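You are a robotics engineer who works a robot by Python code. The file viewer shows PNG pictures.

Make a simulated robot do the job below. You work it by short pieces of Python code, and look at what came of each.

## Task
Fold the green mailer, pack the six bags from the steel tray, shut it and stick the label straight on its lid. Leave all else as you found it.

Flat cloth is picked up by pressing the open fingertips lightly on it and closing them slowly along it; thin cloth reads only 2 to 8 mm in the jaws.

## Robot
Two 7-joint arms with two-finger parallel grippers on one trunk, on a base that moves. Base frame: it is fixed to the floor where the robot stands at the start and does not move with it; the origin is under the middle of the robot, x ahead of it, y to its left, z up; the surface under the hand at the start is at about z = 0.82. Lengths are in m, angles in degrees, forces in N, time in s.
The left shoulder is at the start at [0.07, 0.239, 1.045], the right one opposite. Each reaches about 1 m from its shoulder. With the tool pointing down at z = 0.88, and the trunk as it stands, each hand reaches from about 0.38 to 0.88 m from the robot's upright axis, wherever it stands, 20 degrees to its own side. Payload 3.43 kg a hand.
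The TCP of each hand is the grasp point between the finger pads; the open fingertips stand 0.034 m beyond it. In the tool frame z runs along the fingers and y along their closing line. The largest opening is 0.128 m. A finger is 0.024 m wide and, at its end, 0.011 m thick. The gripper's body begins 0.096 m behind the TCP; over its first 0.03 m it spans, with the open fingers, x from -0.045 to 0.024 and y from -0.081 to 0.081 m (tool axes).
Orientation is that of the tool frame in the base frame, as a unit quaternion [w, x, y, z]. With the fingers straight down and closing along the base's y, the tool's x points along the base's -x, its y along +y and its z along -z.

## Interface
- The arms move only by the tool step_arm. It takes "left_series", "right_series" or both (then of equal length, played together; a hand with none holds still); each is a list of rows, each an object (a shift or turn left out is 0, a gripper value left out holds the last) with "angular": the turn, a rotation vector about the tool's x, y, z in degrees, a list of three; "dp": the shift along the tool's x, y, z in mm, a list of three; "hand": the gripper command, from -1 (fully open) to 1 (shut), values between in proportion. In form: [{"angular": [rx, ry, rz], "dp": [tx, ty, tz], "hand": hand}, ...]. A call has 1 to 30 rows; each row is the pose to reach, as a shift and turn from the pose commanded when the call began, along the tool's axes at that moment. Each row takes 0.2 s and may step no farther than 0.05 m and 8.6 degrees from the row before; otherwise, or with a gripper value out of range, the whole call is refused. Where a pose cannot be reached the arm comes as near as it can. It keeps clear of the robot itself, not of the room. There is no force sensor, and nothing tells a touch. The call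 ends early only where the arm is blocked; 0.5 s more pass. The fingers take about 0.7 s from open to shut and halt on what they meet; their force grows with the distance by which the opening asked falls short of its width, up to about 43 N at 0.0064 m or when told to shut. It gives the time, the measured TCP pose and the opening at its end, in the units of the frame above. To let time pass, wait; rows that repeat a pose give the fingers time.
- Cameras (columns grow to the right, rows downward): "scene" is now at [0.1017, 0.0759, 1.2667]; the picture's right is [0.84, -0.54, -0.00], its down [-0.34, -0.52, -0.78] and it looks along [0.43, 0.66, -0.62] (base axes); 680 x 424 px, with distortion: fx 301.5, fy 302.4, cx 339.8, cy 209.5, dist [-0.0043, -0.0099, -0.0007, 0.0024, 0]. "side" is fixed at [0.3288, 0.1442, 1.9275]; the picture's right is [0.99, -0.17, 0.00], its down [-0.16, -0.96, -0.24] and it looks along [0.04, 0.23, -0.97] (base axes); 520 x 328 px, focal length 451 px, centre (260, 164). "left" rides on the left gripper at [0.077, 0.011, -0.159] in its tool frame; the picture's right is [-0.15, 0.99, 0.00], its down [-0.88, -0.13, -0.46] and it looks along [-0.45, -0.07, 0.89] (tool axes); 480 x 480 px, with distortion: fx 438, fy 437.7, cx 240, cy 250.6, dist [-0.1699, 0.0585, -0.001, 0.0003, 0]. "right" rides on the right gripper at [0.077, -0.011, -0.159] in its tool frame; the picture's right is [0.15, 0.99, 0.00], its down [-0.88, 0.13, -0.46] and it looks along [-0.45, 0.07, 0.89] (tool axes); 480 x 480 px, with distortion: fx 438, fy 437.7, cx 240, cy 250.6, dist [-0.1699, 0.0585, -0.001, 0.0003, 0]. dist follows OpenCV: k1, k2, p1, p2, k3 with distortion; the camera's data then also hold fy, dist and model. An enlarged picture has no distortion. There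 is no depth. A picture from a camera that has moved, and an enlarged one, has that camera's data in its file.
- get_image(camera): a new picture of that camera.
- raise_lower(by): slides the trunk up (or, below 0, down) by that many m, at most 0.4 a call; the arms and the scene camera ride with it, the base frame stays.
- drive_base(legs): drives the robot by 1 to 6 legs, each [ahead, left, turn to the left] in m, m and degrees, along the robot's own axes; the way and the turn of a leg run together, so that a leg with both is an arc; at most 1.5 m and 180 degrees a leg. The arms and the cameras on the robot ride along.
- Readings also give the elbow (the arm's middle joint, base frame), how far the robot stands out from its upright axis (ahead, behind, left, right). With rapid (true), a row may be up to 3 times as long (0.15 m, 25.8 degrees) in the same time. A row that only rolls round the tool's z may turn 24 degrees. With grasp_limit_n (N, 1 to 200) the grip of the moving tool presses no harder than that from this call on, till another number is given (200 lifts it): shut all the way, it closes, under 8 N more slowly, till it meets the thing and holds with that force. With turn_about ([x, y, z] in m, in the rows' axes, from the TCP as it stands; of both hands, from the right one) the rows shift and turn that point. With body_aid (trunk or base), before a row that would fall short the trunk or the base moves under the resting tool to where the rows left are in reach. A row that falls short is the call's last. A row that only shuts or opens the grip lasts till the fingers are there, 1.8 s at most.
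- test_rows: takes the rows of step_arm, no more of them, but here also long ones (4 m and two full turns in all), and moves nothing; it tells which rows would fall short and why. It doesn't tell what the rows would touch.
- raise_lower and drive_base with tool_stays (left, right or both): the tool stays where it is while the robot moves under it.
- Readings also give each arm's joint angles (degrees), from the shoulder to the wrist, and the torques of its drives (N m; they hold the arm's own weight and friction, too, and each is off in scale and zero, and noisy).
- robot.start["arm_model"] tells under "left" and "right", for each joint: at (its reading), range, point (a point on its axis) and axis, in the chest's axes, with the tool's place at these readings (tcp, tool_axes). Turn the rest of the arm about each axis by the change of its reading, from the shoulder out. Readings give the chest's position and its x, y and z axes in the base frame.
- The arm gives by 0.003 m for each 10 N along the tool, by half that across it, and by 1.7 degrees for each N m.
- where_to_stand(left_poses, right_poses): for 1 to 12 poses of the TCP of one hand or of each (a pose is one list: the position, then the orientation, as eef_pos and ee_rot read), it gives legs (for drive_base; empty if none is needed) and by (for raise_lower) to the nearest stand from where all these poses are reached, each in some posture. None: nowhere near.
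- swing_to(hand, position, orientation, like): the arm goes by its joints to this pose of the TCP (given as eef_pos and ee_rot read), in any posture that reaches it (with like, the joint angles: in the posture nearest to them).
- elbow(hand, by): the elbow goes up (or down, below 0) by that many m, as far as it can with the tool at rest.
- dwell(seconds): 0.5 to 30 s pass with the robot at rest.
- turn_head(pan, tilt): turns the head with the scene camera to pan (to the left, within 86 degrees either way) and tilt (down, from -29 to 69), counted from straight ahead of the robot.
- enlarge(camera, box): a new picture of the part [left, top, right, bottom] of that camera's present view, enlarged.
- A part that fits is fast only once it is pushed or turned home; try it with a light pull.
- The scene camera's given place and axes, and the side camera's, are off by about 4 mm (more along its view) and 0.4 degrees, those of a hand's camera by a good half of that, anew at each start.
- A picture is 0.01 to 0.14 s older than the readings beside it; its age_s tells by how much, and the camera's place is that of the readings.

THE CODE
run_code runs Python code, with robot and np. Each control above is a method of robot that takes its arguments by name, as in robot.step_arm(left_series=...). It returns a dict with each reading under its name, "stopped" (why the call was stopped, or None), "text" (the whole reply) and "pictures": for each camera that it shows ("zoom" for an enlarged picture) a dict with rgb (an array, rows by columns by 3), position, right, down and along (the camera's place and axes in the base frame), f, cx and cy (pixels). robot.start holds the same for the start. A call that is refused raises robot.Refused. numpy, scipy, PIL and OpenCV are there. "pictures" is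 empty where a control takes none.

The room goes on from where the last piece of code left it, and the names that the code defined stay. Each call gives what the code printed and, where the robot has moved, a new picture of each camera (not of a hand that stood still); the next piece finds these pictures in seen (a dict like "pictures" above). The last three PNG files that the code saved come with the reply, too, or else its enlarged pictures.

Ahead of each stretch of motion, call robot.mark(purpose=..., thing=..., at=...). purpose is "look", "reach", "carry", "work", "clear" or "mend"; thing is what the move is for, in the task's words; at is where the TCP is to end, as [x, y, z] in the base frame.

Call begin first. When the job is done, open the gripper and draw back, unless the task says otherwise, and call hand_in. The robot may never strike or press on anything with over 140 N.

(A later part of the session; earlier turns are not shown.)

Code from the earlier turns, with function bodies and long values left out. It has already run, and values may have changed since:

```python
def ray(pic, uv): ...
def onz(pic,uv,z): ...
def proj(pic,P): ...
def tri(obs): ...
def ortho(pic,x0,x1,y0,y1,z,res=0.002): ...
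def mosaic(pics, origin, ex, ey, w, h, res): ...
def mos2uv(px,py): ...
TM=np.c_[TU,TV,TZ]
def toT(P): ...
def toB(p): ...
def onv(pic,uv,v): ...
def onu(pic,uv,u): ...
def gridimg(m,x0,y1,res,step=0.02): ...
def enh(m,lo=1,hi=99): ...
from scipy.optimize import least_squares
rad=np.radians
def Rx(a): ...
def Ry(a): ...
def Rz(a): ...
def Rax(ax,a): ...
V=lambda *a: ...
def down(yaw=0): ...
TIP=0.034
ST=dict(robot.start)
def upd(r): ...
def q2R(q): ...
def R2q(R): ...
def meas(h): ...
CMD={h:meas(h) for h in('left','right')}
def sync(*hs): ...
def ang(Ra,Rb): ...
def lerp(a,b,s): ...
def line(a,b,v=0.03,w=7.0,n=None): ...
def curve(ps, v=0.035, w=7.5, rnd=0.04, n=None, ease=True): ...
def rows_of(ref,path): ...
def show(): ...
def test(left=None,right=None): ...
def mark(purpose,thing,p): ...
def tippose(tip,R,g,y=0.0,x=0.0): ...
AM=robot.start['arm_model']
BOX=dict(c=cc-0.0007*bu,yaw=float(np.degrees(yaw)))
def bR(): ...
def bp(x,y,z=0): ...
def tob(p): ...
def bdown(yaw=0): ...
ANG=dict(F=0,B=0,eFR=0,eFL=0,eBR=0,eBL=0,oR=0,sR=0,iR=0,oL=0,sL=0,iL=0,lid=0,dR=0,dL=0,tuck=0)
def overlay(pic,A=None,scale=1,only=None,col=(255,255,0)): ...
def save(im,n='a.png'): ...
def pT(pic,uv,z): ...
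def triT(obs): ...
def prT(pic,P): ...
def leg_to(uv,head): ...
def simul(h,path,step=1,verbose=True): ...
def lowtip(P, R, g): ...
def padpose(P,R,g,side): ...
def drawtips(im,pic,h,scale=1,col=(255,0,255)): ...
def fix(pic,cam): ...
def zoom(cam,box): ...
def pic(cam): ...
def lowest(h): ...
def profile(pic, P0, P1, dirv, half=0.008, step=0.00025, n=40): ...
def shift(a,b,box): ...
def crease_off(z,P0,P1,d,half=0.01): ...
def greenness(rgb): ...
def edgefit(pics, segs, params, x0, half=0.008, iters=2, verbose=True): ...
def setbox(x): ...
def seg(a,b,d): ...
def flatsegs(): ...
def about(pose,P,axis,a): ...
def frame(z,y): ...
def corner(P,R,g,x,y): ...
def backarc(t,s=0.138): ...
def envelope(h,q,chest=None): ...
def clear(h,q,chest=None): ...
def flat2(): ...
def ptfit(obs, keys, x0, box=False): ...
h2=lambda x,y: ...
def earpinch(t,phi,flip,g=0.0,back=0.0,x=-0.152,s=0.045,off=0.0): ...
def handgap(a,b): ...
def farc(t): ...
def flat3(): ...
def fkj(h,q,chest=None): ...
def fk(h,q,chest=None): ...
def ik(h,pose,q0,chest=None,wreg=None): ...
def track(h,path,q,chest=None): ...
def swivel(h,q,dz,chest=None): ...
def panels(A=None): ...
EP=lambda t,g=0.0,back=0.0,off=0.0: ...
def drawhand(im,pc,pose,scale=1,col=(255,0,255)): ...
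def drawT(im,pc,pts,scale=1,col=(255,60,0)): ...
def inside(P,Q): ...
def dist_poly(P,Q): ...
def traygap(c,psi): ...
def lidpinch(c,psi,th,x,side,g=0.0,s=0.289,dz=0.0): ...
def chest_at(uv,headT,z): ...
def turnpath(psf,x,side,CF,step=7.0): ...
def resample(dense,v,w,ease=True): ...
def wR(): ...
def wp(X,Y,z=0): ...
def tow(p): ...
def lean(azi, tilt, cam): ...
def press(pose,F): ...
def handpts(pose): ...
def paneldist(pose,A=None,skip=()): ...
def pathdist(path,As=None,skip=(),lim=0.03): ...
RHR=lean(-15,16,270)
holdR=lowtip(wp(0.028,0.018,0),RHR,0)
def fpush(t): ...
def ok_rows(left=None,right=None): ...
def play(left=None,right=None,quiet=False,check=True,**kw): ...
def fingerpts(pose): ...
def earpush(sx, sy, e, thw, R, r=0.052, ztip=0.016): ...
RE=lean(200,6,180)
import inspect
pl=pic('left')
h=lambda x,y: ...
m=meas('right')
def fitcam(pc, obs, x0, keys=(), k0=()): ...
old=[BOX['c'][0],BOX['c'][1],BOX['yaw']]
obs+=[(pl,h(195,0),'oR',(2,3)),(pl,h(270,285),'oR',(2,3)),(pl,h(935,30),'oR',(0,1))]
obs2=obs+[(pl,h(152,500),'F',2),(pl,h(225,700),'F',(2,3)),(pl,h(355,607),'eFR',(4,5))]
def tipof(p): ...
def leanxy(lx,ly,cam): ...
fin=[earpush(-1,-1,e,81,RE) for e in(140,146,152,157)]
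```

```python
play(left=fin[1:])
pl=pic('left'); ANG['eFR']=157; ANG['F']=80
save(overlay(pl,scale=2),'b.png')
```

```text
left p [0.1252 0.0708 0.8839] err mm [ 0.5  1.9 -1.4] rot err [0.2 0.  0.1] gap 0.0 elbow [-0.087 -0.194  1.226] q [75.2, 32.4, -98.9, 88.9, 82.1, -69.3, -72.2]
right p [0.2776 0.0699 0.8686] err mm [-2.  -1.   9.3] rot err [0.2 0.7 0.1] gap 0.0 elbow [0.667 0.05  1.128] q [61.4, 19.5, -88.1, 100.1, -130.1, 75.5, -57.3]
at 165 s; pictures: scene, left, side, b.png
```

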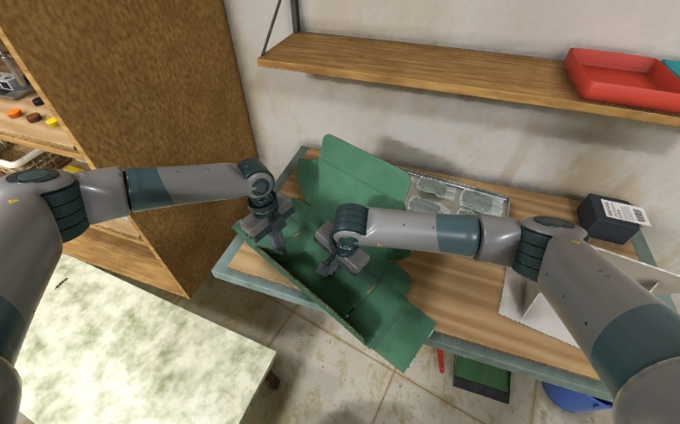

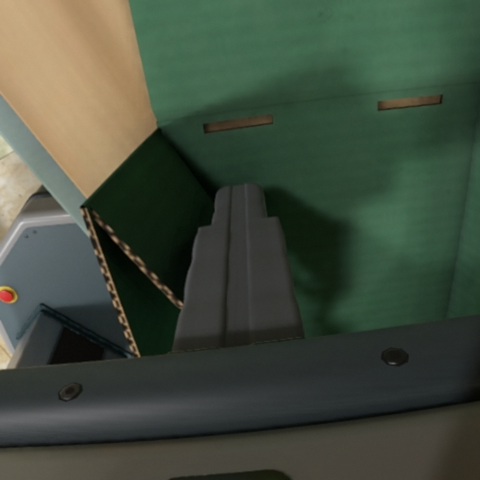

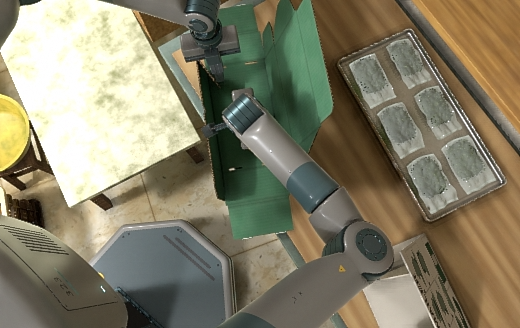

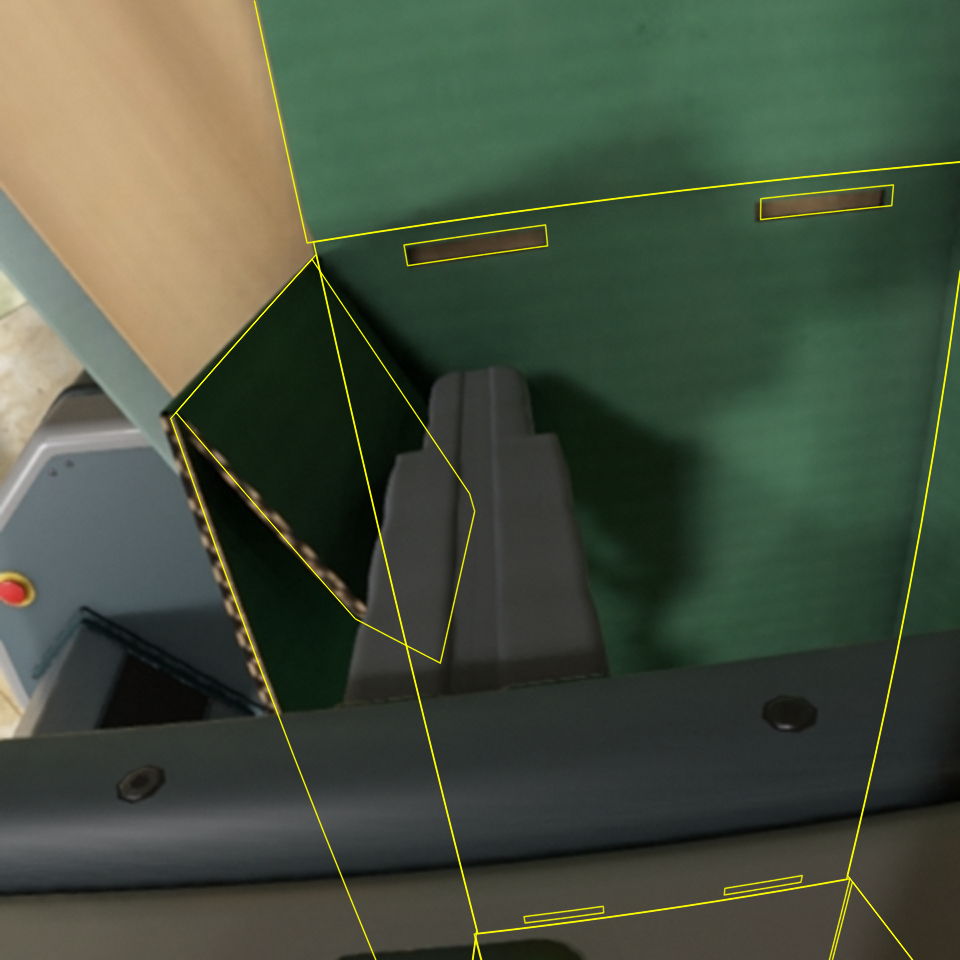

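```python
ANG['eFR']=86; ANG['F']=80
LX=lambda e:np.interp(e,[0,40,80,120,157],[-35,-33,-30,-18,-10]); LY=lambda e:np.interp(e,[0,40,80,120,157],[5,-8,-13,-13,-17])
TH=lambda e:np.interp(e,[0,15,40,80,120,157],[84,87,86,78,73,72])
esb=list(np.arange(0,158,2.5))
denseB=[earpush(-1,1,e,TH(e),leanxy(LX(e),LY(e),180)) for e in esb]
Rb0=leanxy(-35,5,180)
b0=earpush(-1,1,0,75,Rb0); b0=(b0[0]+wR()@V(0,0.012,0),b0[1],0)
W_=lambda X,Y,z,R,g=0:lowtip(wp(X,Y,z),R,g)
way=[CMD['left'],W_(-0.124,0.004,0.018,leanxy(-8,-2,180)),W_(-0.152,0.024,0.018,leanxy(-15,-2,180)),W_(-0.246,0.040,0.016,leanxy(-30,0,180)),W_(-0.246,0.122,0.012,Rb0),b0]
path=curve(way,v=0.03,w=7,rnd=[0.02,0.02,0.03,0.025])
print(len(path),tipof(b0))
dd=curve(way,v=0.008,w=7,rnd=[0.02,0.02,0.03,0.025])
print(pathdist(dd[8:]))
Q,err,mar,cl=track('left',path+denseB[::4],np.array(ST['left_joint angles'],float)); print(err,mar.round(),cl,Q[len(path)-1].round(),Q[-1].round())
print(pathdist(denseB[::3],[dict(B=TH(e),eBR=e) for e in esb[::3]],skip=('eBR',)),min(handgap(p,CMD['right']) for p in denseB))
for e,p in list(zip(esb,denseB))[::8]: print(e,tipof(p).round(4))
```

```text
12 [-0.194   0.1207  0.0126]
{'base': (0.018, 0), 'eFR': (0.006, 0), 'eBR': (0.013, 32), 'dR': (0.017, 8), 'oR': (0.016, 12), 'iR': (0.015, 21)}
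1.326095057436332 [95. 20. 49.  0. 48. 19. 31.] {'unit': 0.129, 'shelf': 0.113, 'wall': 0.309, 'bench': 0.362, 'stand': 0.524} [  74.    1.  -86.    5.  113.  -96. -128.] [  71.   -3.  -83.    2.  103.  -84. -133.]
{'base': (0.01, 15), 'eFR': (0.014, 15), 'B': (0.022, 21), 'dR': (0.027, 3), 'oR': (0.008, 11), 'iR': (0.027, 3)} 0.06237475789089539
0.0 [-0.194   0.099   0.0154]
20.0 [-0.1963  0.0771  0.0158]
40.0 [-0.1926  0.0596  0.0157]
60.0 [-0.1823  0.0443  0.0157]
80.0 [-0.1651  0.0329  0.0159]
100.0 [-0.1459  0.0283  0.016 ]
120.0 [-0.1289  0.0296  0.0164]
140.0 [-0.1116  0.0379  0.0166]
at 165 s; pictures: none, as the robot has not moved
```

```python
q0=np.array(ST['left_joint angles'],float)
print({k:v for k,v in ST.items() if k not in('pictures','text')})
print(AM['left']['range'])
```

```text
{'stopped': None, 'time': 164.7, 'left_eef_pos': [0.3051, 0.6544, 0.8839], 'left_ee_rot': [0.048, 0.701, 0.711, -0.02], 'left_finger_gap': 0.0, 'left_joint angles': [75.2, 32.4, -98.9, 88.9, 82.1, -69.3, -72.2], 'left_joint torques': [25.37, -1.12, 8.92, 0.27, 0.14, 0.12, 0.3], 'left_elbow': [-0.0214, 0.7463, 1.2264], 'right_eef_pos': [0.3638, 0.5138, 0.8686], 'right_ee_rot': [0.034, -0.007, 0.989, 0.141], 'right_finger_gap': 0.0, 'right_joint angles': [61.4, 19.5, -88.1, 100.1, -130.1, 75.5, -57.3], 'right_joint torques': [13.53, 0.64, 2.01, 2.94, 0.74, 0.0, 0.42], 'right_elbow': [0.498, 0.1476, 1.1283], 'trunk travel left (down, up)': [-0.807, 0.133], 'robot x, y, heading': [-0.0615, 0.1306, 40.9], 'stands out': [0.709, 0.299, 0.52, 0.413], 'chest position': [-0.0584, 0.1311, 1.3264], 'chest axes': [[0.7575, 0.6529, -0.003], [-0.6529, 0.7575, -0.0002], [0.0021, 0.0021, 1.0]], 'head pan, tilt': [-0.1, 45.9], 'arm_model': {'left': {'at': [4.67, 99.76, 13.6, 100.36, 103.23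, -105.83, 12.99], 'range': [[-66.0, 170.0], [-23.0, 147.0], [-147.0, 147.0], [2.0, 144.0], [-164.0, 164.0], [-115.0, 115.0], [-172.0, 172.0]], 'point': [[0.0665, 0.161, 0.0009], [0.0665, 0.2371, 0.0011], [0.0647, 0.3637, 0.0231], [0.0914, 0.6578, 0.0847], [0.1973, 0.6659, 0.1218], [0.4115, 0.6162, 0.1853], [0.4118, 0.6164, 0.1303]], 'axis': [[0.0, -1.0, -0.0022], [0.9964, -0.0002, 0.0846], [0.0144, -0.9851, -0.1712], [0.3153, 0.1669, -0.9342], [-0.936, 0.217, -0.2771], [-0.2245, -0.9745, -0.0049], [-0.0055, -0.0037, 1.0]], 'slides': [False, False, False, False, False, False, False], 'tcp': [0.4128, 0.6171, -0.0507], 'tool_axes': [[-1.0, -0.0003, -0.0055], [-0.0003, 1.0, 0.0037], [0.0055, 0.0037, -1.0]]}, 'right': {'at': [93.58, 10.88, -64.38, 99.79, -81.54, 115.11, -88.42], 'range': [[-66.0, 170.0], [-23.0, 147.0], [-147.0, 147.0], [2.0, 144.0], [-164.0, 164.0], [-115.0, 115.0], [-172.0, 172.0]], 'point': [[0.0665, -0.1656, 0.0002], [0.0665, -0.2417, 0.0], [0.1925, -0.266, 0.0083], [0.491, -0.2938, 0.042], [0.5203, -0.1976, 0.0926], [0.514, 0.0093, 0.1903], [0.5144, 0.0094, 0.1353]], 'axis': [[0.0, -1.0, -0.0022], [0.0657, 0.0022, -0.9978], [0.9799, -0.1888, 0.0641], [-0.1406, -0.4266, 0.8934], [-0.0274, 0.9037, 0.4272], [-0.9996, -0.0276, -0.0058], [0.0057, 0.0034, -1.0]], 'slides': [False, False, False, False, False, False, False], 'tcp': [0.5154, 0.0101, -0.0456], 'tool_axes': [[-1.0, 0.0, -0.0057], [0.0, 1.0, 0.0034], [0.0057, 0.0034, -1.0]]}}, 'cut short': 'leg 1', "left joints allow a turn about the tool's z of": [100.0, -250.0], "right joints allow a turn about the tool's z of": [270.0, -150.0], 'right hand out of reach, approached as far as the arm can': 'row 20 (row 20: joint 7 at its end (1 is at the shoulder); short by 0.003 m and 4.0 degrees)', 'left hand out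 of reach, approached as far as the arm can': 'row 17 (row 17: joint 5, 7 at its end (1 is at the shoulder); short by 0.019 m and 3.0 degrees)'}
[[-66.0, 170.0], [-23.0, 147.0], [-147.0, 147.0], [2.0, 144.0], [-164.0, 164.0], [-115.0, 115.0], [-172.0, 172.0]]
at 165 s; pictures: none, as the robot has not moved
```

```python
sdp=pic('side')
for z in(0.25,0.35):
    P=[pT(sdp,((x+.5)/3-.5,(y+.5)/3-.5),z)[0] for x,y in[(272,800),(368,675),(545,657),(700,772),(710,930)]]
    print(z,[(p[:2].round(3),round(np.hypot(p[0]-0.464,p[1]+0.471),3)) for p in P])
print('bench',[pT(sdp,((x+.5)/3-.5,(y+.5)/3-.5),0.45)[0].round(3) for x,y in[(600,420),(215,622)]])
qR=np.array(ST['right_joint angles'],float)
for uv,hd in[((0.464,-0.471),18),((0.464,-0.471),8),((0.464,-0.471),0),((0.464,-0.42),0),((0.464,-0.40),5)]:
    ch=chest_at(uv,hd,1.326)
    q,e=ik('right',CMD['right'],qR,ch); print(uv,hd,'R',q.round(),round(e,4),{k:round(v,3) for k,v in clear('right',q,ch).items()})
    for lx,ly in[(-35,5),(-35,-10),(-35,-20),(-30,-25)]:
        R=leanxy(lx,ly,180); Q,err,mar,cl=track('left',line(CMD['left'],W_(-0.24,0.115,0.012,R),n=6),q0,ch); print('   ',lx,ly,round(err,3),Q[-1].round())
```

```text
0.25 [(array([ 0.245, -0.613]), np.float64(0.261)), (array([ 0.174, -0.443]), np.float64(0.291)), (array([ 0.273, -0.247]), np.float64(0.294)), (array([ 0.496, -0.159]), np.float64(0.314)), (array([ 0.658, -0.245]), np.float64(0.297))]
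0.35 [(array([ 0.266, -0.582]), np.float64(0.227)), (array([ 0.2  , -0.423]), np.float64(0.269)), (array([ 0.293, -0.239]), np.float64(0.289)), (array([ 0.502, -0.156]), np.float64(0.318)), (array([ 0.654, -0.237]), np.float64(0.301))]
bench [array([ 0.112, -0.041,  0.45 ]), array([ 0.083, -0.516,  0.45 ])]
(0.464, -0.471) 18 R [  61.   20.  -89.   99. -130.   75.  -58.] 0.0 {'unit': np.float64(0.457), 'shelf': np.float64(0.257), 'wall': np.float64(0.488), 'bench': np.float64(0.384), 'stand': np.float64(0.038)}
    -35 5 1.326 [  75.    2.  -86.    2.  111.  -97. -131.]
    -35 -10 0.95 [  71.   11.  -81.   17.  115.  -86. -131.]
    -35 -20 0.717 [  71.    6.  -76.    2.  118.  -85. -144.]
    -30 -25 0.451 [  69.   13.  -75.   17.  116.  -75. -139.]
(0.464, -0.471) 8 R [  62.    8.  -90.   90. -128.   74.  -65.] 0.0 {'unit': np.float64(0.457), 'shelf': np.float64(0.293), 'wall': np.float64(0.488), 'bench': np.float64(0.384), 'stand': np.float64(0.073)}
    -35 5 0.772 [  73.   22.  -92.   25.  119.  -83. -122.]
    -35 -10 0.612 [  70.   22.  -81.   17.  119.  -86. -132.]
    -35 -20 0.314 [  67.   27.  -79.   24.  123.  -76. -135.]
    -30 -25 0.1 [  67.   24.  -76.   17.  121.  -75. -141.]
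(0.464, -0.471) 0 R [  62.   -1.  -92.   83. -127.   73.  -70.] 0.0001 {'unit': np.float64(0.457), 'shelf': np.float64(0.293), 'wall': np.float64(0.488), 'bench': np.float64(0.384), 'stand': np.float64(0.105)}
    -35 5 0.753 [  72.   28.  -87.   17.  118.  -95. -127.]
    -35 -10 0.365 [  70.   24.  -82.    2.  122.  -91. -141.]
    -35 -20 0.138 [  66.   33.  -79.   17.  126.  -81. -140.]
    -30 -25 0.0 [  64.   40.  -78.   34.  125.  -69. -135.]
(0.464, -0.42) 0 R [  60.   -0.  -93.   91. -130.   76.  -63.] 0.0001 {'unit': np.float64(0.457), 'shelf': np.float64(0.287), 'wall': np.float64(0.488), 'bench': np.float64(0.384), 'stand': np.float64(0.06)}
    -35 5 0.354 [  70.   24.  -90.    5.  119.  -99. -135.]
    -35 -10 0.0 [  67.   35.  -86.   24.  125.  -85. -133.]
    -35 -20 0.0 [  63.   45.  -82.   42.  129.  -72. -132.]
    -30 -25 0.0 [  62.   51.  -82.   55.  126.  -60. -128.]
(0.464, -0.4) 5 R [  59.    5.  -93.   98. -133.   78.  -57.] 0.0 {'unit': np.float64(0.457), 'shelf': np.float64(0.254), 'wall': np.float64(0.488), 'bench': np.float64(0.384), 'stand': np.float64(0.025)}
    -35 5 0.346 [  71.   19.  -90.    5.  118.  -98. -134.]
    -35 -10 0.0 [  68.   31.  -85.   25.  123.  -84. -132.]
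    -35 -20 0.0 [  64.   41.  -82.   43.  126.  -73. -131.]
    -30 -25 0.0 [  63.   47.  -82.   56.  123.  -61. -127.]
at 165 s; pictures: none, as the robot has not moved
```

```python
def sidept(sx,al,be,r,Y,off=0.0):
    # point on the inner wall (W frame), r from its upper crease; al, be: outer and inner wall directions from flat; off: toward its outer face
    u=lambda a:V(sx*np.cos(rad(a)),0,np.sin(rad(a)))
    P=V(sx*0.145,Y,-0.0015)+u(al)*0.081+u((al+be)/2)*0.0065+u(be)*r
    return P+u(be-90)*off
def wallpinch(sx,al,be,az,r,Y,flip,g=0.0,back=0.0):
    # az: direction of the fingers on the flat blank (W azimuth); fingertip centre at r, Y
    d=V(np.cos(rad(az)),np.sin(rad(az)),0); R0=frame(d,[0,0,flip]); Rb=Rax([0,-sx,0],be)
    return tippose(wp(*(sidept(sx,al,be,r,Y)-Rb@d*back)),wR()@Rb@R0,g)
def chain(ps,v=0.04,w=12): 
    out=[]
    for a,b in zip(ps,ps[1:]): out+=line(a,b,v,w)
    return out
RF1=leanxy(14,-3,270)
eF=[earpush(1,-1,e,85,RF1) for e in np.arange(0,158,13)]
LXr=lambda e:np.interp(e,[0,40,80,120,157],[42,40,34,24,18]); LYr=lambda e:np.interp(e,[0,40,80,120,157],[0,-6,-8,-6,-6])
eBk=[earpush(1,1,e,TH(e),leanxy(LXr(e),LYr(e),270)) for e in np.arange(0,158,13)]
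pin=[wallpinch(1,a,b,180,0.05,-0.035,f_) for f_ in[-1] for a,b in[(0,0),(5,30),(20,60),(40,90),(60,120)]]
print('cam dir at upright',wR().T@pin[3][1][:,0])
Rpath=chain([CMD['right'],W_(0.15,-0.1,0.11,RF1),eF[0]])+eF+chain([eF[-1],W_(0.246,0.12,0.012,leanxy(42,0,270)),eBk[0]])+eBk
Lpath=chain([CMD['left'],W_(-0.24,0.115,0.012,leanxy(-35,-5,180))])+denseB[::6]
for uv,hd,z in[((0.464,-0.41),0,1.326),((0.464,-0.39),-5,1.326),((0.45,-0.40),-8,1.326),((0.464,-0.41),-10,1.326),((0.464,-0.42),-10,1.27)]:
    ch=chest_at(uv,hd,z); print(uv,hd,z)
    Q,err,mar,cl=track('left',Lpath,q0,ch); print('  L',round(err,3),mar.round(),cl)
    Q,err,mar,cl=track('right',Rpath,qR,ch); print('  R',round(err,3),mar.round(),cl)
    Q,err,mar,cl=track('right',chain([eBk[-1],pin[2],pin[1],pin[0]])+chain(pin),Q[-1],ch); print('  P',round(err,3),mar.round(),cl,Q[-12].round())
```

```text
cam dir at upright [-0.  1.  0.]
(0.464, -0.41) 0 1.326
  L 0.0 [99. 54. 48. 13. 41. 25. 37.] {'unit': 0.109, 'shelf': 0.11, 'wall': 0.226, 'bench': 0.364, 'stand': 0.517}
  R 0.0 [108.  24.  47.  15.   8.  14. 101.] {'unit': 0.468, 'shelf': 0.263, 'wall': 0.494, 'bench': 0.4, 'stand': 0.037}
  P 2.325 [43.  0.  0.  1.  0. 36.  0.] {'unit': 0.54, 'shelf': 0.21, 'wall': 0.479, 'bench': 0.433, 'stand': 0.03} [  84.   15. -136.  138. -164.   61. -172.]
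(0.464, -0.39) -5 1.326
  L 0.0 [100.  71.  46.  32.  37.  32.  47.] {'unit': 0.092, 'shelf': 0.11, 'wall': 0.226, 'bench': 0.364, 'stand': 0.517}
  R 0.0 [109.  19.  45.  16.   8.  14.  99.] {'unit': 0.468, 'shelf': 0.269, 'wall': 0.494, 'bench': 0.4, 'stand': 0.04}
  P 2.312 [45.  0.  5.  2.  0. 35.  0.] {'unit': 0.54, 'shelf': 0.211, 'wall': 0.48, 'bench': 0.433, 'stand': 0.031} [  84.   10. -136.  138. -164.   61. -172.]
(0.45, -0.4) -8 1.326
  L 0.0 [100.  73.  46.  31.  35.  34.  48.] {'unit': 0.082, 'shelf': 0.11, 'wall': 0.226, 'bench': 0.364, 'stand': 0.517}
  R 0.0 [108.  18.  45.  17.  11.  16.  92.] {'unit': 0.468, 'shelf': 0.283, 'wall': 0.494, 'bench': 0.4, 'stand': 0.061}
  P 2.309 [45.  0.  4.  4.  0. 37.  0.] {'unit': 0.54, 'shelf': 0.238, 'wall': 0.505, 'bench': 0.433, 'stand': 0.052} [  86.   11. -137.  136. -164.   54. -172.]
(0.464, -0.41) -10 1.326
  L 0.0 [101.  71.  46.  32.  34.  33.  45.] {'unit': 0.098, 'shelf': 0.11, 'wall': 0.226, 'bench': 0.364, 'stand': 0.517}
  R 0.0 [107.  14.  45.  21.  13.  17.  90.] {'unit': 0.468, 'shelf': 0.283, 'wall': 0.494, 'bench': 0.4, 'stand': 0.068}
  P 2.255 [46.  0.  4.  7.  0. 38.  0.] {'unit': 0.54, 'shelf': 0.256, 'wall': 0.519, 'bench': 0.433, 'stand': 0.066} [  87.    8. -136.  133. -164.   51. -172.]
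(0.464, -0.42) -10 1.27
  L 0.0 [95. 68. 49. 30. 35. 29. 50.] {'unit': 0.098, 'shelf': 0.11, 'wall': 0.226, 'bench': 0.364, 'stand': 0.517}
  R 0.0 [102.  14.  50.  18.  19.  15.  88.] {'unit': 0.468, 'shelf': 0.283, 'wall': 0.494, 'bench': 0.4, 'stand': 0.067}
  P 2.113 [35.  0.  6.  3.  0. 34.  0.] {'unit': 0.54, 'shelf': 0.269, 'wall': 0.519, 'bench': 0.433, 'stand': 0.055} [  91.   13. -132.  139. -164.   51. -172.]
at 165 s; pictures: none, as the robot has not moved
```

```python
for uv,hd,z in[((0.464,-0.41),-10,1.326),((0.464,-0.42),-10,1.27),((0.45,-0.42),-12,1.22)]:
    ch=chest_at(uv,hd,z); print(uv,hd,z)
    Q,err,mar,cl=track('left',Lpath,q0,ch); print('  L',round(err,3),mar.round(),cl)
    QR,err,mar,cl=track('right',Rpath,qR,ch); print('  R',round(err,3),mar.round(),cl,QR[-1].round())
    for az in(180,160,140):
        pin=[wallpinch(1,a,b,az,0.05,-0.035,1) for a,b in[(0,0),(5,30),(20,60),(40,90),(60,120)]]
        pth=chain([eBk[-1],pin[2],pin[1],pin[0]])
        Q,err,mar,cl=track('right',pth+chain(pin),QR[-1],ch); print('  P',az,round(err,3),mar.round(),cl,Q[len(pth)-1].round(),toT(toB(fkj('right',Q[len(pth)-1],ch)[0][3])).round(2))
```

```text
(0.464, -0.41) -10 1.326
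  L 0.0 [101.  71.  46.  32.  34.  33.  45.] {'unit': 0.098, 'shelf': 0.11, 'wall': 0.226, 'bench': 0.364, 'stand': 0.517}
  R 0.0 [107.  14.  45.  21.  13.  17.  90.] {'unit': 0.468, 'shelf': 0.283, 'wall': 0.494, 'bench': 0.4, 'stand': 0.068} [  59.    1.  -92.  100. -133.   79.  -67.]
  P 180 0.0 [84.  1. 51.  7.  0.  0. 90.] {'unit': 0.464, 'shelf': 0.272, 'wall': 0.521, 'bench': 0.45, 'stand': 0.077} [  18.   42.  -83.  103. -164.  -25.  -82.] [ 0.99 -0.32  1.  ]
  P 160 1.932 [ 61.   0.   0.   3.   0.   0. 111.] {'unit': 0.469, 'shelf': 0.256, 'wall': 0.529, 'bench': 0.453, 'stand': 0.078} [  73.  -22. -147.  132. -164.  114.   48.] [0.6  0.01 1.19]
  P 140 1.565 [ 87.   0.   0.   7.   0.   0. 115.] {'unit': 0.497, 'shelf': 0.266, 'wall': 0.531, 'bench': 0.452, 'stand': 0.07} [  70.  -20. -147.  125. -164.  115.   54.] [0.61 0.   1.16]
(0.464, -0.42) -10 1.27
  L 0.0 [95. 68. 49. 30. 35. 29. 50.] {'unit': 0.098, 'shelf': 0.11, 'wall': 0.226, 'bench': 0.364, 'stand': 0.517}
  R 0.0 [102.  14.  50.  18.  19.  15.  88.] {'unit': 0.468, 'shelf': 0.283, 'wall': 0.494, 'bench': 0.4, 'stand': 0.067} [  63.    1.  -88.  103. -128.   83.  -67.]
  P 180 0.0 [85.  0. 53.  3.  0.  0. 93.] {'unit': 0.464, 'shelf': 0.272, 'wall': 0.521, 'bench': 0.45, 'stand': 0.058} [  19.   45.  -80.  112. -164.  -18.  -79.] [ 1.01 -0.33  0.96]
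  P 160 1.75 [33.  0.  0.  0.  0.  9.  0.] {'unit': 0.559, 'shelf': 0.254, 'wall': 0.529, 'bench': 0.453, 'stand': 0.063} [ -17.   36.  -46.  120.  -87.    1. -172.] [ 0.92 -0.52  0.92]
  P 140 1.412 [ 77.   0.   0.   1.   0.   0. 114.] {'unit': 0.498, 'shelf': 0.267, 'wall': 0.531, 'bench': 0.449, 'stand': 0.076} [  79.  -23. -147.  133. -164.  115.   58.] [0.6  0.01 1.17]
(0.45, -0.42) -12 1.22
  L 0.0 [90. 64. 51. 25. 36. 28. 56.] {'unit': 0.084, 'shelf': 0.11, 'wall': 0.226, 'bench': 0.364, 'stand': 0.517}
  R 0.0 [97. 13. 55. 14. 25. 13. 85.] {'unit': 0.468, 'shelf': 0.283, 'wall': 0.494, 'bench': 0.4, 'stand': 0.063} [  67.    0.  -85.  106. -124.   86.  -67.]
  P 180 0.028 [83.  0. 54.  0. 15.  0. 82.] {'unit': 0.464, 'shelf': 0.272, 'wall': 0.521, 'bench': 0.45, 'stand': 0.062} [  28.   48.  -87.  120. -149.  -15.  -89.] [ 1.02 -0.32  0.95]
  P 160 0.444 [54.  0. 52.  0.  0.  0. 71.] {'unit': 0.471, 'shelf': 0.271, 'wall': 0.529, 'bench': 0.45, 'stand': 0.058} [ -10.   37.  -51.  126. -156.    0. -100.] [ 0.92 -0.49  0.86]
  P 140 1.327 [ 72.   0.   0.   0.   0.   0. 111.] {'unit': 0.499, 'shelf': 0.269, 'wall': 0.531, 'bench': 0.452, 'stand': 0.066} [  86.  -23. -147.  141. -164.  115.   61.] [0.6  0.01 1.17]
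at 165 s; pictures: none, as the robot has not moved
```

```python
hook=W_(0.305,-0.04,-0.015,leanxy(45,0,270),0.03)
pin=[wallpinch(1,a,b,180,0.05,-0.04,1) for a,b in[(45,45),(45,70),(50,95),(55,120)]]
strad=[W_(0.22,0,0.12,leanxy(20,0,270),0.07),W_(0.142,0,0.04,leanxy(0,0,270),0.01)]
for uv,hd,z in[((0.464,-0.471),18,1.326),((0.464,-0.471),5,1.326),((0.464,-0.45),-5,1.326)]:
    ch=chest_at(uv,hd,z); print(uv,hd,z)
    QR,err,mar,cl=track('right',Rpath,qR,ch); print('  R',round(err,3),mar.round(),cl,QR[-1].round())
    Q,err,mar,cl=track('right',chain([eBk[-1],hook]+pin+strad),QR[-1],ch); print('  P',round(err,3),mar.round(),cl,Q[-1].round())
    Q,err,mar,cl=track('left',chain([CMD['left'],W_(0.0,0.01,0,leanxy(-18,-8,180))]),q0,ch); print('  L',round(err,3),mar.round(),cl,Q[-1].round())
Q,err,mar,cl=track('right',Rpath,qR)
for q in Q[::3]: print(q.round(),fkj('right',q)[0][3].round(2),round(clear('right',q)['stand'],3))
```

```text
(0.464, -0.471) 18 1.326
  R 0.0 [106.  44.  53.  10.   4.  17. 108.] {'unit': 0.468, 'shelf': 0.239, 'wall': 0.494, 'bench': 0.4, 'stand': 0.027} [  58.   31.  -85.  113. -134.   77.  -57.]
  P 0.2 [ 59.  33.  60.   0.   0.   0. 100.] {'unit': 0.467, 'shelf': 0.215, 'wall': 0.489, 'bench': 0.432, 'stand': 0.03} [  63.   25.  -85.  111. -115.   92.  -55.]
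  L 0.0 [97. 49. 50. 56. 76. 48. 98.] {'unit': 0.198, 'shelf': 0.248, 'wall': 0.444, 'bench': 0.353, 'stand': 0.442} [ 70.  26. -94.  86.  88. -62. -74.]
(0.464, -0.471) 5 1.326
  R 0.0 [105.  29.  51.  19.  13.  20.  93.] {'unit': 0.468, 'shelf': 0.283, 'wall': 0.494, 'bench': 0.4, 'stand': 0.068} [  60.   16.  -87.  102. -132.   76.  -65.]
  P 0.0 [ 97.  18.  56.   3.   0.   0. 109.] {'unit': 0.467, 'shelf': 0.261, 'wall': 0.523, 'bench': 0.432, 'stand': 0.068} [  66.   10.  -89.  100. -114.   91.  -63.]
  L 0.0 [ 98.  67.  49.  45.  78.  52. 105.] {'unit': 0.16, 'shelf': 0.248, 'wall': 0.444, 'bench': 0.353, 'stand': 0.442} [ 69.  44. -95.  97.  86. -57. -67.]
(0.464, -0.45) -5 1.326
  R 0.0 [105.  19.  48.  23.  15.  20.  87.] {'unit': 0.468, 'shelf': 0.283, 'wall': 0.494, 'bench': 0.4, 'stand': 0.068} [  60.    6.  -89.   98. -131.   76.  -69.]
  P 0.0 [ 97.   6.  53.   6.   7.   0. 105.] {'unit': 0.467, 'shelf': 0.279, 'wall': 0.523, 'bench': 0.432, 'stand': 0.084} [  67.   -0.  -92.   95. -113.   90.  -66.]
  L 0.0 [100.  82.  47.  34.  83.  56. 112.] {'unit': 0.127, 'shelf': 0.248, 'wall': 0.444, 'bench': 0.353, 'stand': 0.442} [ 67.  59. -98. 109.  81. -52. -60.]
[  61.   20.  -88.  105. -130.   79.  -54.] [0.68 0.05 1.13] 0.034
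[  63.   22.  -87.  123. -128.   90.  -41.] [0.69 0.06 1.14] 0.031
[  61.   23.  -89.  133. -130.   96.  -33.] [0.69 0.05 1.13] 0.03
[  55.   27.  -94.  132. -140.   91.  -35.] [0.73 0.03 1.1 ] 0.04
[  57.   31.  -93.  130. -138.   87.  -40.] [0.76 0.03 1.11] 0.031
[  59.   31.  -92.  125. -134.   83.  -44.] [0.76 0.04 1.12] 0.028
[  60.   27.  -91.  119. -132.   82.  -46.] [0.73 0.05 1.13] 0.028
[  60.   23.  -91.  116. -132.   83.  -45.] [0.69 0.05 1.12] 0.031
[  55.   45.  -89.  125. -142.   62.  -53.] [0.86 0.01 1.14] 0.043
[  50.   65.  -89.  121. -143.   30.  -64.] [ 0.98 -0.06  1.19] 0.068
[  49.   57.  -87.  120. -146.   36.  -59.] [ 0.94 -0.04  1.16] 0.078
[  44.   53.  -84.  127. -160.   51.  -51.] [ 0.92 -0.04  1.12] 0.076
[  47.   45.  -85.  128. -158.   65.  -50.] [ 0.87 -0.02  1.1 ] 0.059
[  53.   36.  -85.  121. -144.   74.  -53.] [0.8  0.02 1.11] 0.037
[  58.   30.  -85.  112. -134.   77.  -57.] [0.75 0.04 1.13] 0.028
at 165 s; pictures: none, as the robot has not moved
```

```python
Ppath=chain([eBk[-1],W_(0.2,0.0,0.12,leanxy(25,0,270)),W_(0.33,-0.04,0.03,leanxy(45,0,270)),hook]+pin+strad)
for uv,hd,z in[((0.464,-0.471),-8,1.326),((0.464,-0.471),-8,1.24),((0.44,-0.49),-15,1.24)]:
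    ch=chest_at(uv,hd,z); print(uv,hd,z)
    QR,err,mar,cl=track('right',Rpath,qR,ch); print('  R',round(err,3),mar.round(),cl,QR[-1].round())
    Q,err,mar,cl=track('right',Ppath,QR[-1],ch); print('  P',round(err,3),mar.round(),cl)
    for q,p in list(zip(Q,Ppath))[::3]: print('    ',q.round(),fkj('right',q,ch)[0][3].round(2),tipof(p).round(2))
```

```text
(0.464, -0.471) -8 1.326
  R 0.0 [104.  15.  49.  27.  19.  22.  79.] {'unit': 0.468, 'shelf': 0.283, 'wall': 0.494, 'bench': 0.4, 'stand': 0.068} [  61.    2.  -90.   91. -129.   74.  -74.]
  P 0.0 [96.  2. 53. 11. 16.  0. 96.] {'unit': 0.467, 'shelf': 0.279, 'wall': 0.513, 'bench': 0.432, 'stand': 0.114}
     [  62.    6.  -88.  100. -128.   76.  -72.] [ 0.78 -0.06  1.13] [0.13 0.04 0.04]
     [  64.   17.  -82.  121. -122.   79.  -66.] [ 0.86 -0.07  1.15] [ 0.2  -0.    0.12]
     [  51.   35.  -84.  132. -137.   63.  -70.] [ 0.97 -0.18  1.09] [ 0.28 -0.02  0.07]
     [  40.   44.  -85.  130. -147.   45.  -76.] [ 1.01 -0.26  1.07] [ 0.32 -0.04  0.02]
     [  44.   36.  -83.  132. -145.   55.  -71.] [ 0.97 -0.21  1.07] [ 0.26 -0.04  0.06]
     [  57.   21.  -83.  129. -130.   79.  -63.] [ 0.88 -0.11  1.11] [ 0.23 -0.04  0.1 ]
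     [  67.    3.  -85.  111. -112.   98.  -60.] [ 0.76 -0.04  1.16] [ 0.2  -0.04  0.11]
     [ 72. -14. -90.  83. -99. 112. -66.] [ 0.63 -0.03  1.2 ] [ 0.18 -0.04  0.11]
     [  73.   -5.  -89.   96. -102.  103.  -64.] [ 0.7  -0.02  1.21] [ 0.19 -0.02  0.12]
     [  67.   17.  -83.  121. -117.   83.  -64.] [ 0.86 -0.06  1.17] [ 0.22 -0.    0.14]
     [  67.    2.  -90.   99. -114.   89.  -69.] [ 0.74 -0.04  1.16] [0.16 0.   0.06]
(0.464, -0.471) -8 1.24
  R 0.0 [96. 15. 55. 21. 26. 18. 81.] {'unit': 0.468, 'shelf': 0.283, 'wall': 0.494, 'bench': 0.4, 'stand': 0.068} [  67.    2.  -85.   97. -123.   81.  -72.]
  P 0.0 [85.  3. 53.  2. 23.  0. 98.] {'unit': 0.467, 'shelf': 0.279, 'wall': 0.513, 'bench': 0.432, 'stand': 0.088}
     [  68.    6.  -83.  105. -121.   83.  -69.] [ 0.78 -0.04  1.08] [0.13 0.04 0.04]
     [  70.   16.  -75.  123. -113.   86.  -63.] [ 0.85 -0.05  1.11] [ 0.2  -0.    0.12]
     [  56.   33.  -76.  138. -128.   73.  -66.] [ 0.96 -0.15  1.04] [ 0.28 -0.02  0.07]
     [  43.   44.  -78.  140. -139.   57.  -74.] [ 1.02 -0.24  1.01] [ 0.32 -0.04  0.02]
     [  49.   35.  -75.  140. -136.   66.  -68.] [ 0.97 -0.18  1.  ] [ 0.26 -0.04  0.06]
     [  64.   19.  -76.  133. -120.   86.  -58.] [ 0.87 -0.08  1.07] [ 0.23 -0.04  0.1 ]
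     [  75.    2.  -79.  114. -102.  102.  -57.] [ 0.75 -0.02  1.13] [ 0.2  -0.04  0.11]
     [ 80. -14. -86.  86. -90. 115. -63.] [ 0.63 -0.02  1.17] [ 0.18 -0.04  0.11]
     [ 85.  -5. -88.  98. -90. 102. -61.] [ 0.7  -0.01  1.2 ] [ 0.19 -0.02  0.12]
     [  79.   17.  -81.  123. -106.   84.  -60.] [ 0.86 -0.04  1.16] [ 0.22 -0.    0.14]
     [  78.    1.  -89.  102. -104.   89.  -64.] [ 0.75 -0.02  1.15] [0.16 0.   0.06]
(0.44, -0.49) -15 1.24
  R 0.0 [95. 10. 55. 26. 31. 21. 69.] {'unit': 0.468, 'shelf': 0.283, 'wall': 0.494, 'bench': 0.4, 'stand': 0.068} [  68.   -3.  -86.   90. -120.   78.  -79.]
  P 0.127 [86.  0. 55.  9. 34.  0. 87.] {'unit': 0.48, 'shelf': 0.283, 'wall': 0.513, 'bench': 0.432, 'stand': 0.138}
     [  69.    1.  -84.   98. -118.   80.  -77.] [ 0.77 -0.09  1.09] [0.13 0.04 0.04]
     [  71.   12.  -76.  116. -110.   83.  -72.] [ 0.85 -0.11  1.11] [ 0.2  -0.    0.12]
     [  58.   29.  -76.  131. -121.   70.  -76.] [ 0.95 -0.21  1.04] [ 0.28 -0.02  0.07]
     [  47.   40.  -77.  133. -128.   55.  -85.] [ 1.   -0.3   1.01] [ 0.32 -0.04  0.02]
     [  52.   31.  -75.  133. -127.   63.  -78.] [ 0.95 -0.24  1.01] [ 0.26 -0.04  0.06]
     [  66.   16.  -76.  127. -116.   83.  -68.] [ 0.87 -0.13  1.07] [ 0.23 -0.04  0.1 ]
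     [  77.   -1.  -81.  108. -101.  100.  -65.] [ 0.76 -0.07  1.15] [ 0.2  -0.04  0.11]
     [ 82. -19. -88.  80. -92. 114. -72.] [ 0.62 -0.06  1.19] [ 0.18 -0.04  0.11]
     [ 83. -10. -87.  92. -93. 104. -70.] [ 0.69 -0.06  1.2 ] [ 0.19 -0.02  0.12]
     [  76.   12.  -78.  116. -105.   85.  -70.] [ 0.85 -0.1   1.15] [ 0.22 -0.    0.14]
     [  76.   -4.  -87.   96. -104.   91.  -73.] [ 0.74 -0.07  1.14] [0.16 0.   0.06]
at 165 s; pictures: none, as the robot has not moved
```

```python
mark('work','left front ear of the mailer (held while the base turns)',CMD['left'][0])
r=upd(robot.drive_base(legs=[[0,0,-23]],tool_stays='both'))
print(r['stopped'],[l for l in r['text'].split('\n') if l.split(':')[0] not in robot.start and 'joints allow' not in l])
print(ST['robot x, y, heading'],ST['chest position'],ST['time']); show()
save(overlay(pic('scene'),scale=2),'a.png')
save(np.hstack([overlay(pic('left'),scale=2),overlay(pic('right'),scale=2)]),'b.png')
```

```text
None []
[-0.0597, 0.1275, 17.3] [-0.0604, 0.1323, 1.3283] 168.5
left p [0.125  0.0718 0.8849] err mm [ 0.3  2.9 -0.4] rot err [ 0.1 -0.2 -0.3] gap 0.0 elbow [-0.12  -0.147  1.258] q [72.0, 64.8, -99.8, 107.1, 78.4, -63.1, -62.7]
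right p [0.2782 0.0711 0.8693] err mm [-1.4  0.3 10. ] rot err [-0.1  0.7 -0.4] gap 0.0 elbow [ 0.662 -0.046  1.132] q [62.4, -7.0, -91.9, 79.3, -125.5, 72.0, -73.6]
at 169 s; pictures: scene, side, a.png, b.png
```

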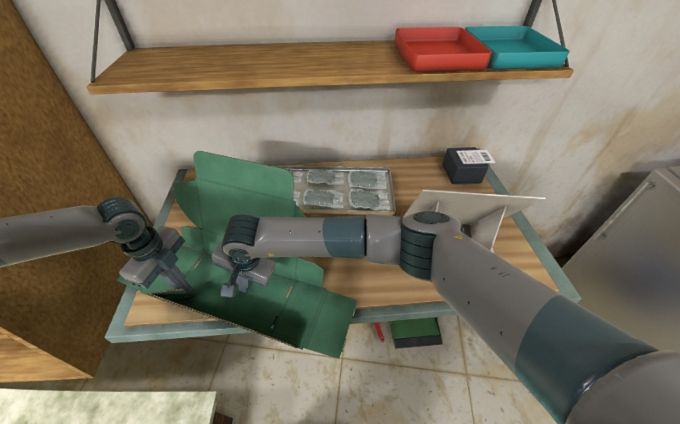

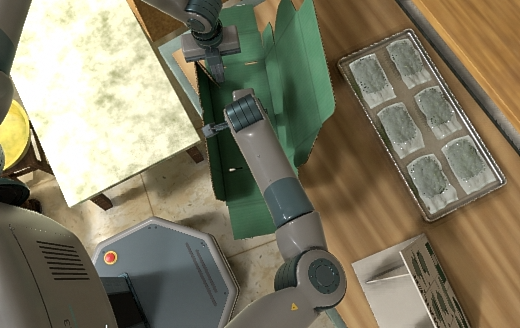

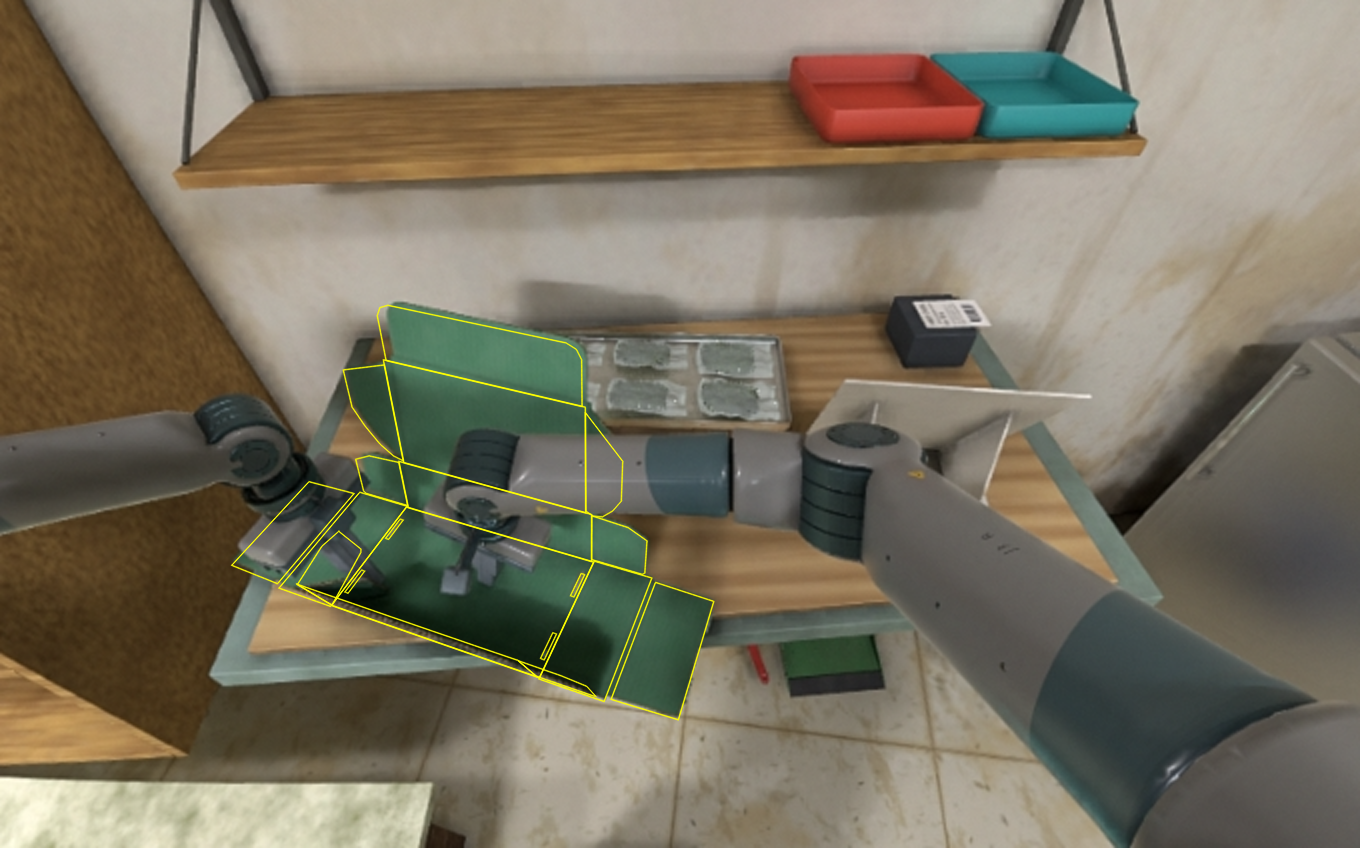

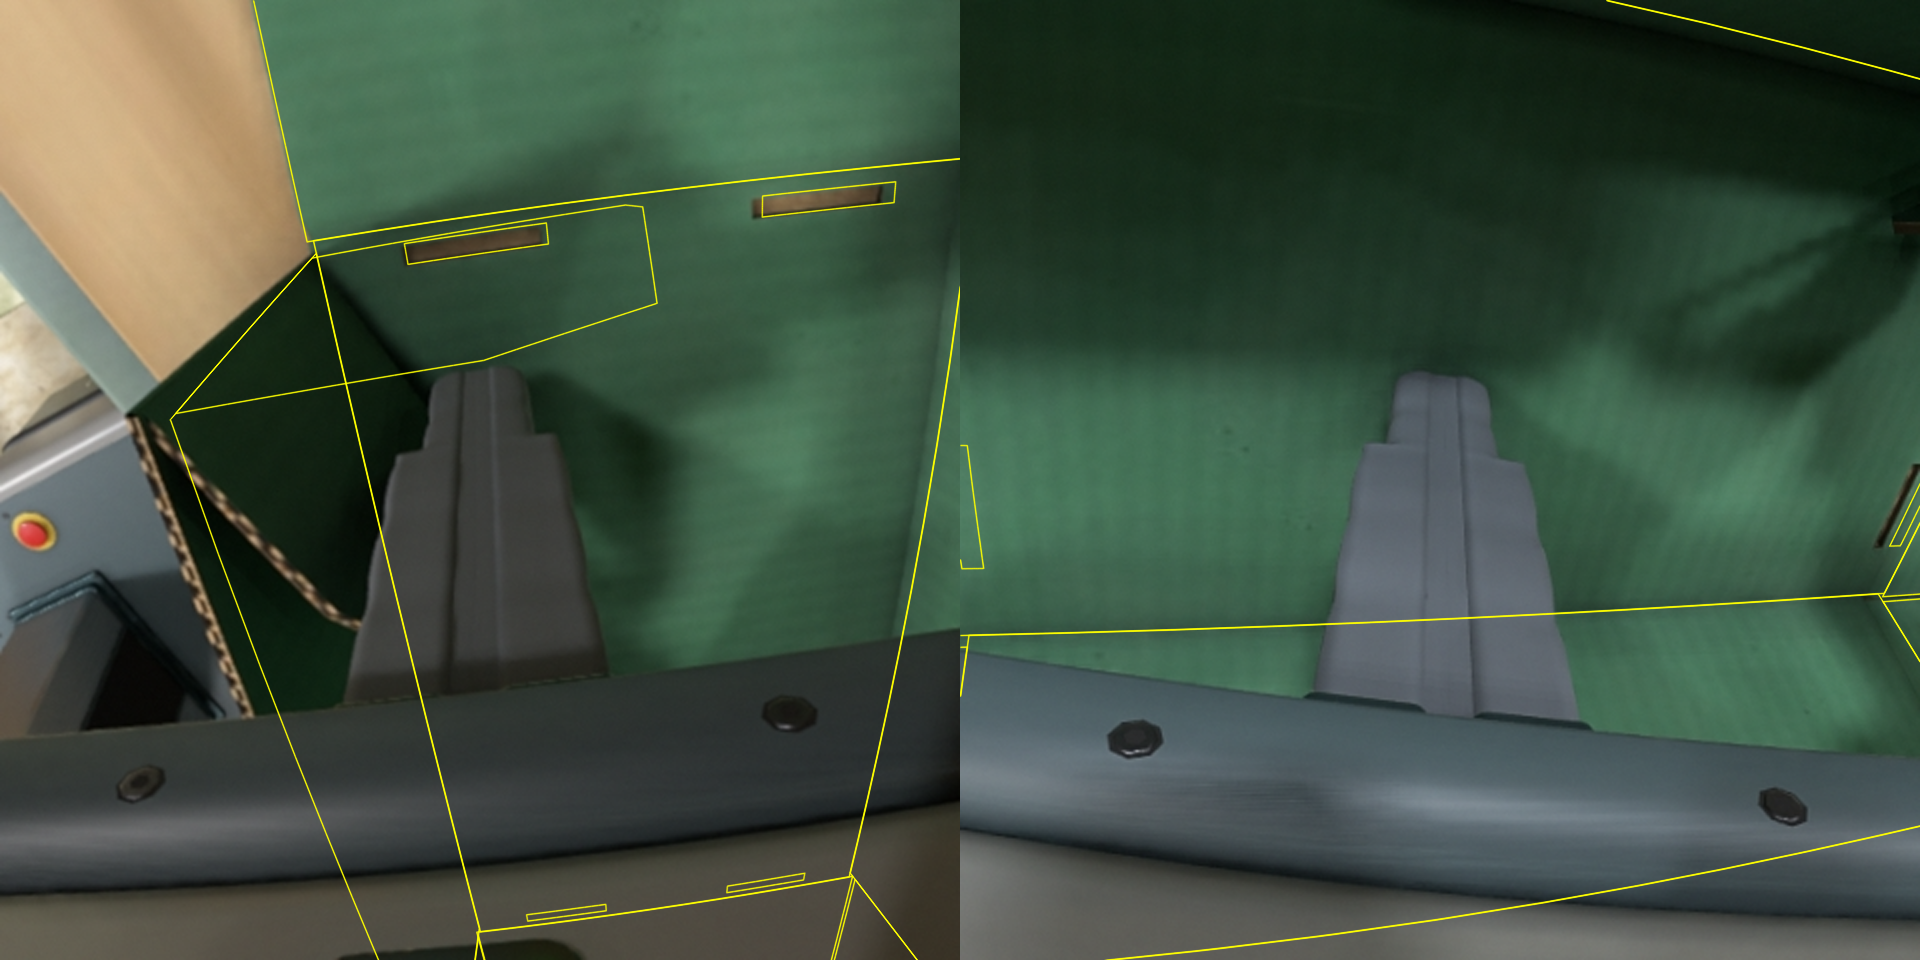

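```python
RHL=leanxy(-18,-7,180)
holdL=W_(0.0,0.008,-0.001,RHL)
Lp=curve([CMD['left'],W_(-0.088,-0.012,0.016,leanxy(-10,-4,180)),W_(-0.012,0.008,0.014,RHL),holdL],v=0.022,rnd=[0.02,0.012])+[press(holdL,20),press(holdL,42)]
RF1=leanxy(12,-3,270)
esF=list(np.arange(0,158,2.5))
THF=lambda e:np.interp(e,[0,40,80,120,157],[87,87,84,80,78])
denseF=[earpush(1,-1,e,THF(e),leanxy(np.interp(e,[0,157],[12,18]),-3,270),r=0.054) for e in esF]
f0=earpush(1,-1,0,80,RF1,r=0.054); f0=(f0[0]+wR()@V(0,-0.012,0),f0[1],0)
Rp=[CMD['right']]*2+curve([CMD['right'],W_(0.05,0.012,0.035,RHR),W_(0.14,-0.05,0.115,RF1),W_(0.196,-0.128,0.105,RF1),f0],v=0.04,rnd=[0.02,0.04,0.04])
n=max(len(Lp),len(Rp)); print(len(Lp),len(Rp),tipof(f0))
pad=lambda P,n:P+[P[-1]]*(n-len(P))
print('gap',[round(handgap(a,b),3) for a,b in zip(pad(Lp,n),pad(Rp,n))])
print(pathdist(chain(Rp,0.01),skip=('base',)),pathdist(Lp[2:],skip=('base',)))
q0=np.array(ST['left_joint angles'],float); qR=np.array(ST['right_joint angles'],float)
Q,err,mar,cl=track('right',Rp+denseF[::4],qR); print(err,mar.round(),cl)
Q,err,mar,cl=track('left',Lp,q0); print(err,mar.round(),cl)
print(min(handgap(p,holdL) for p in denseF),pathdist(denseF[::3],[dict(F=THF(e),eFL=e) for e in esF[::3]],skip=('eFL',)))
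```

```text
9 12 [ 0.196  -0.1144  0.0146]
gap [0.056, 0.053, 0.045, 0.054, 0.069, 0.088, 0.118, 0.147, 0.174, 0.177, 0.166, 0.16]
{'eFL': (0.013, 36), 'oL': (0.025, 36)} {'F': (0.02, 6)}
8.25352314816075e-05 [102.  16.  48.  21.  31.  20.  97.] {'unit': 0.457, 'shelf': 0.279, 'wall': 0.488, 'bench': 0.384, 'stand': 0.11}
0.0003949336627017793 [ 98.  80.  48.  39.  78.  53. 105.] {'unit': 0.14, 'shelf': 0.227, 'wall': 0.431, 'bench': 0.345, 'stand': 0.442}
0.06414859023519423 {'base': (0.013, 21), 'F': (0.022, 21), 'oL': (0.012, 8), 'iL': (0.027, 2)}
at 169 s; pictures: none, as the robot has not moved
```

```python
mark('reach','right front ear of the mailer (left hand holds the base)',f0[0])
play(left=Lp,right=Rp)
ANG['eFR']=86; ANG['F']=80
save(overlay(pic('scene'),scale=2)[250:800,200:900],'a.png')
save(np.hstack([overlay(pic('left'),scale=2),overlay(pic('right'),scale=2)]),'b.png')
save(overlay(zoom('side',[170,0,340,250])),'c.png')
```

```text
left p [0.2312 0.0833 0.8703] err mm [-1.4  3.1 11.1] rot err [ 0.5  0.3 -0.1] gap 0.0 elbow [-0.088 -0.114  1.227] q [67.9, 57.6, -97.1, 104.5, 84.1, -53.4, -63.0]
right p [ 0.3764 -0.116   0.8906] err mm [-3.6 -1.9  7.8] rot err [ 0.2  0.5 -0.2] gap 0.0 elbow [ 0.747 -0.058  1.111] q [60.0, 4.4, -99.1, 118.9, -132.2, 87.8, -46.8]
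at 172 s; pictures: scene, right, left, side, a.png, b.png, c.png
```

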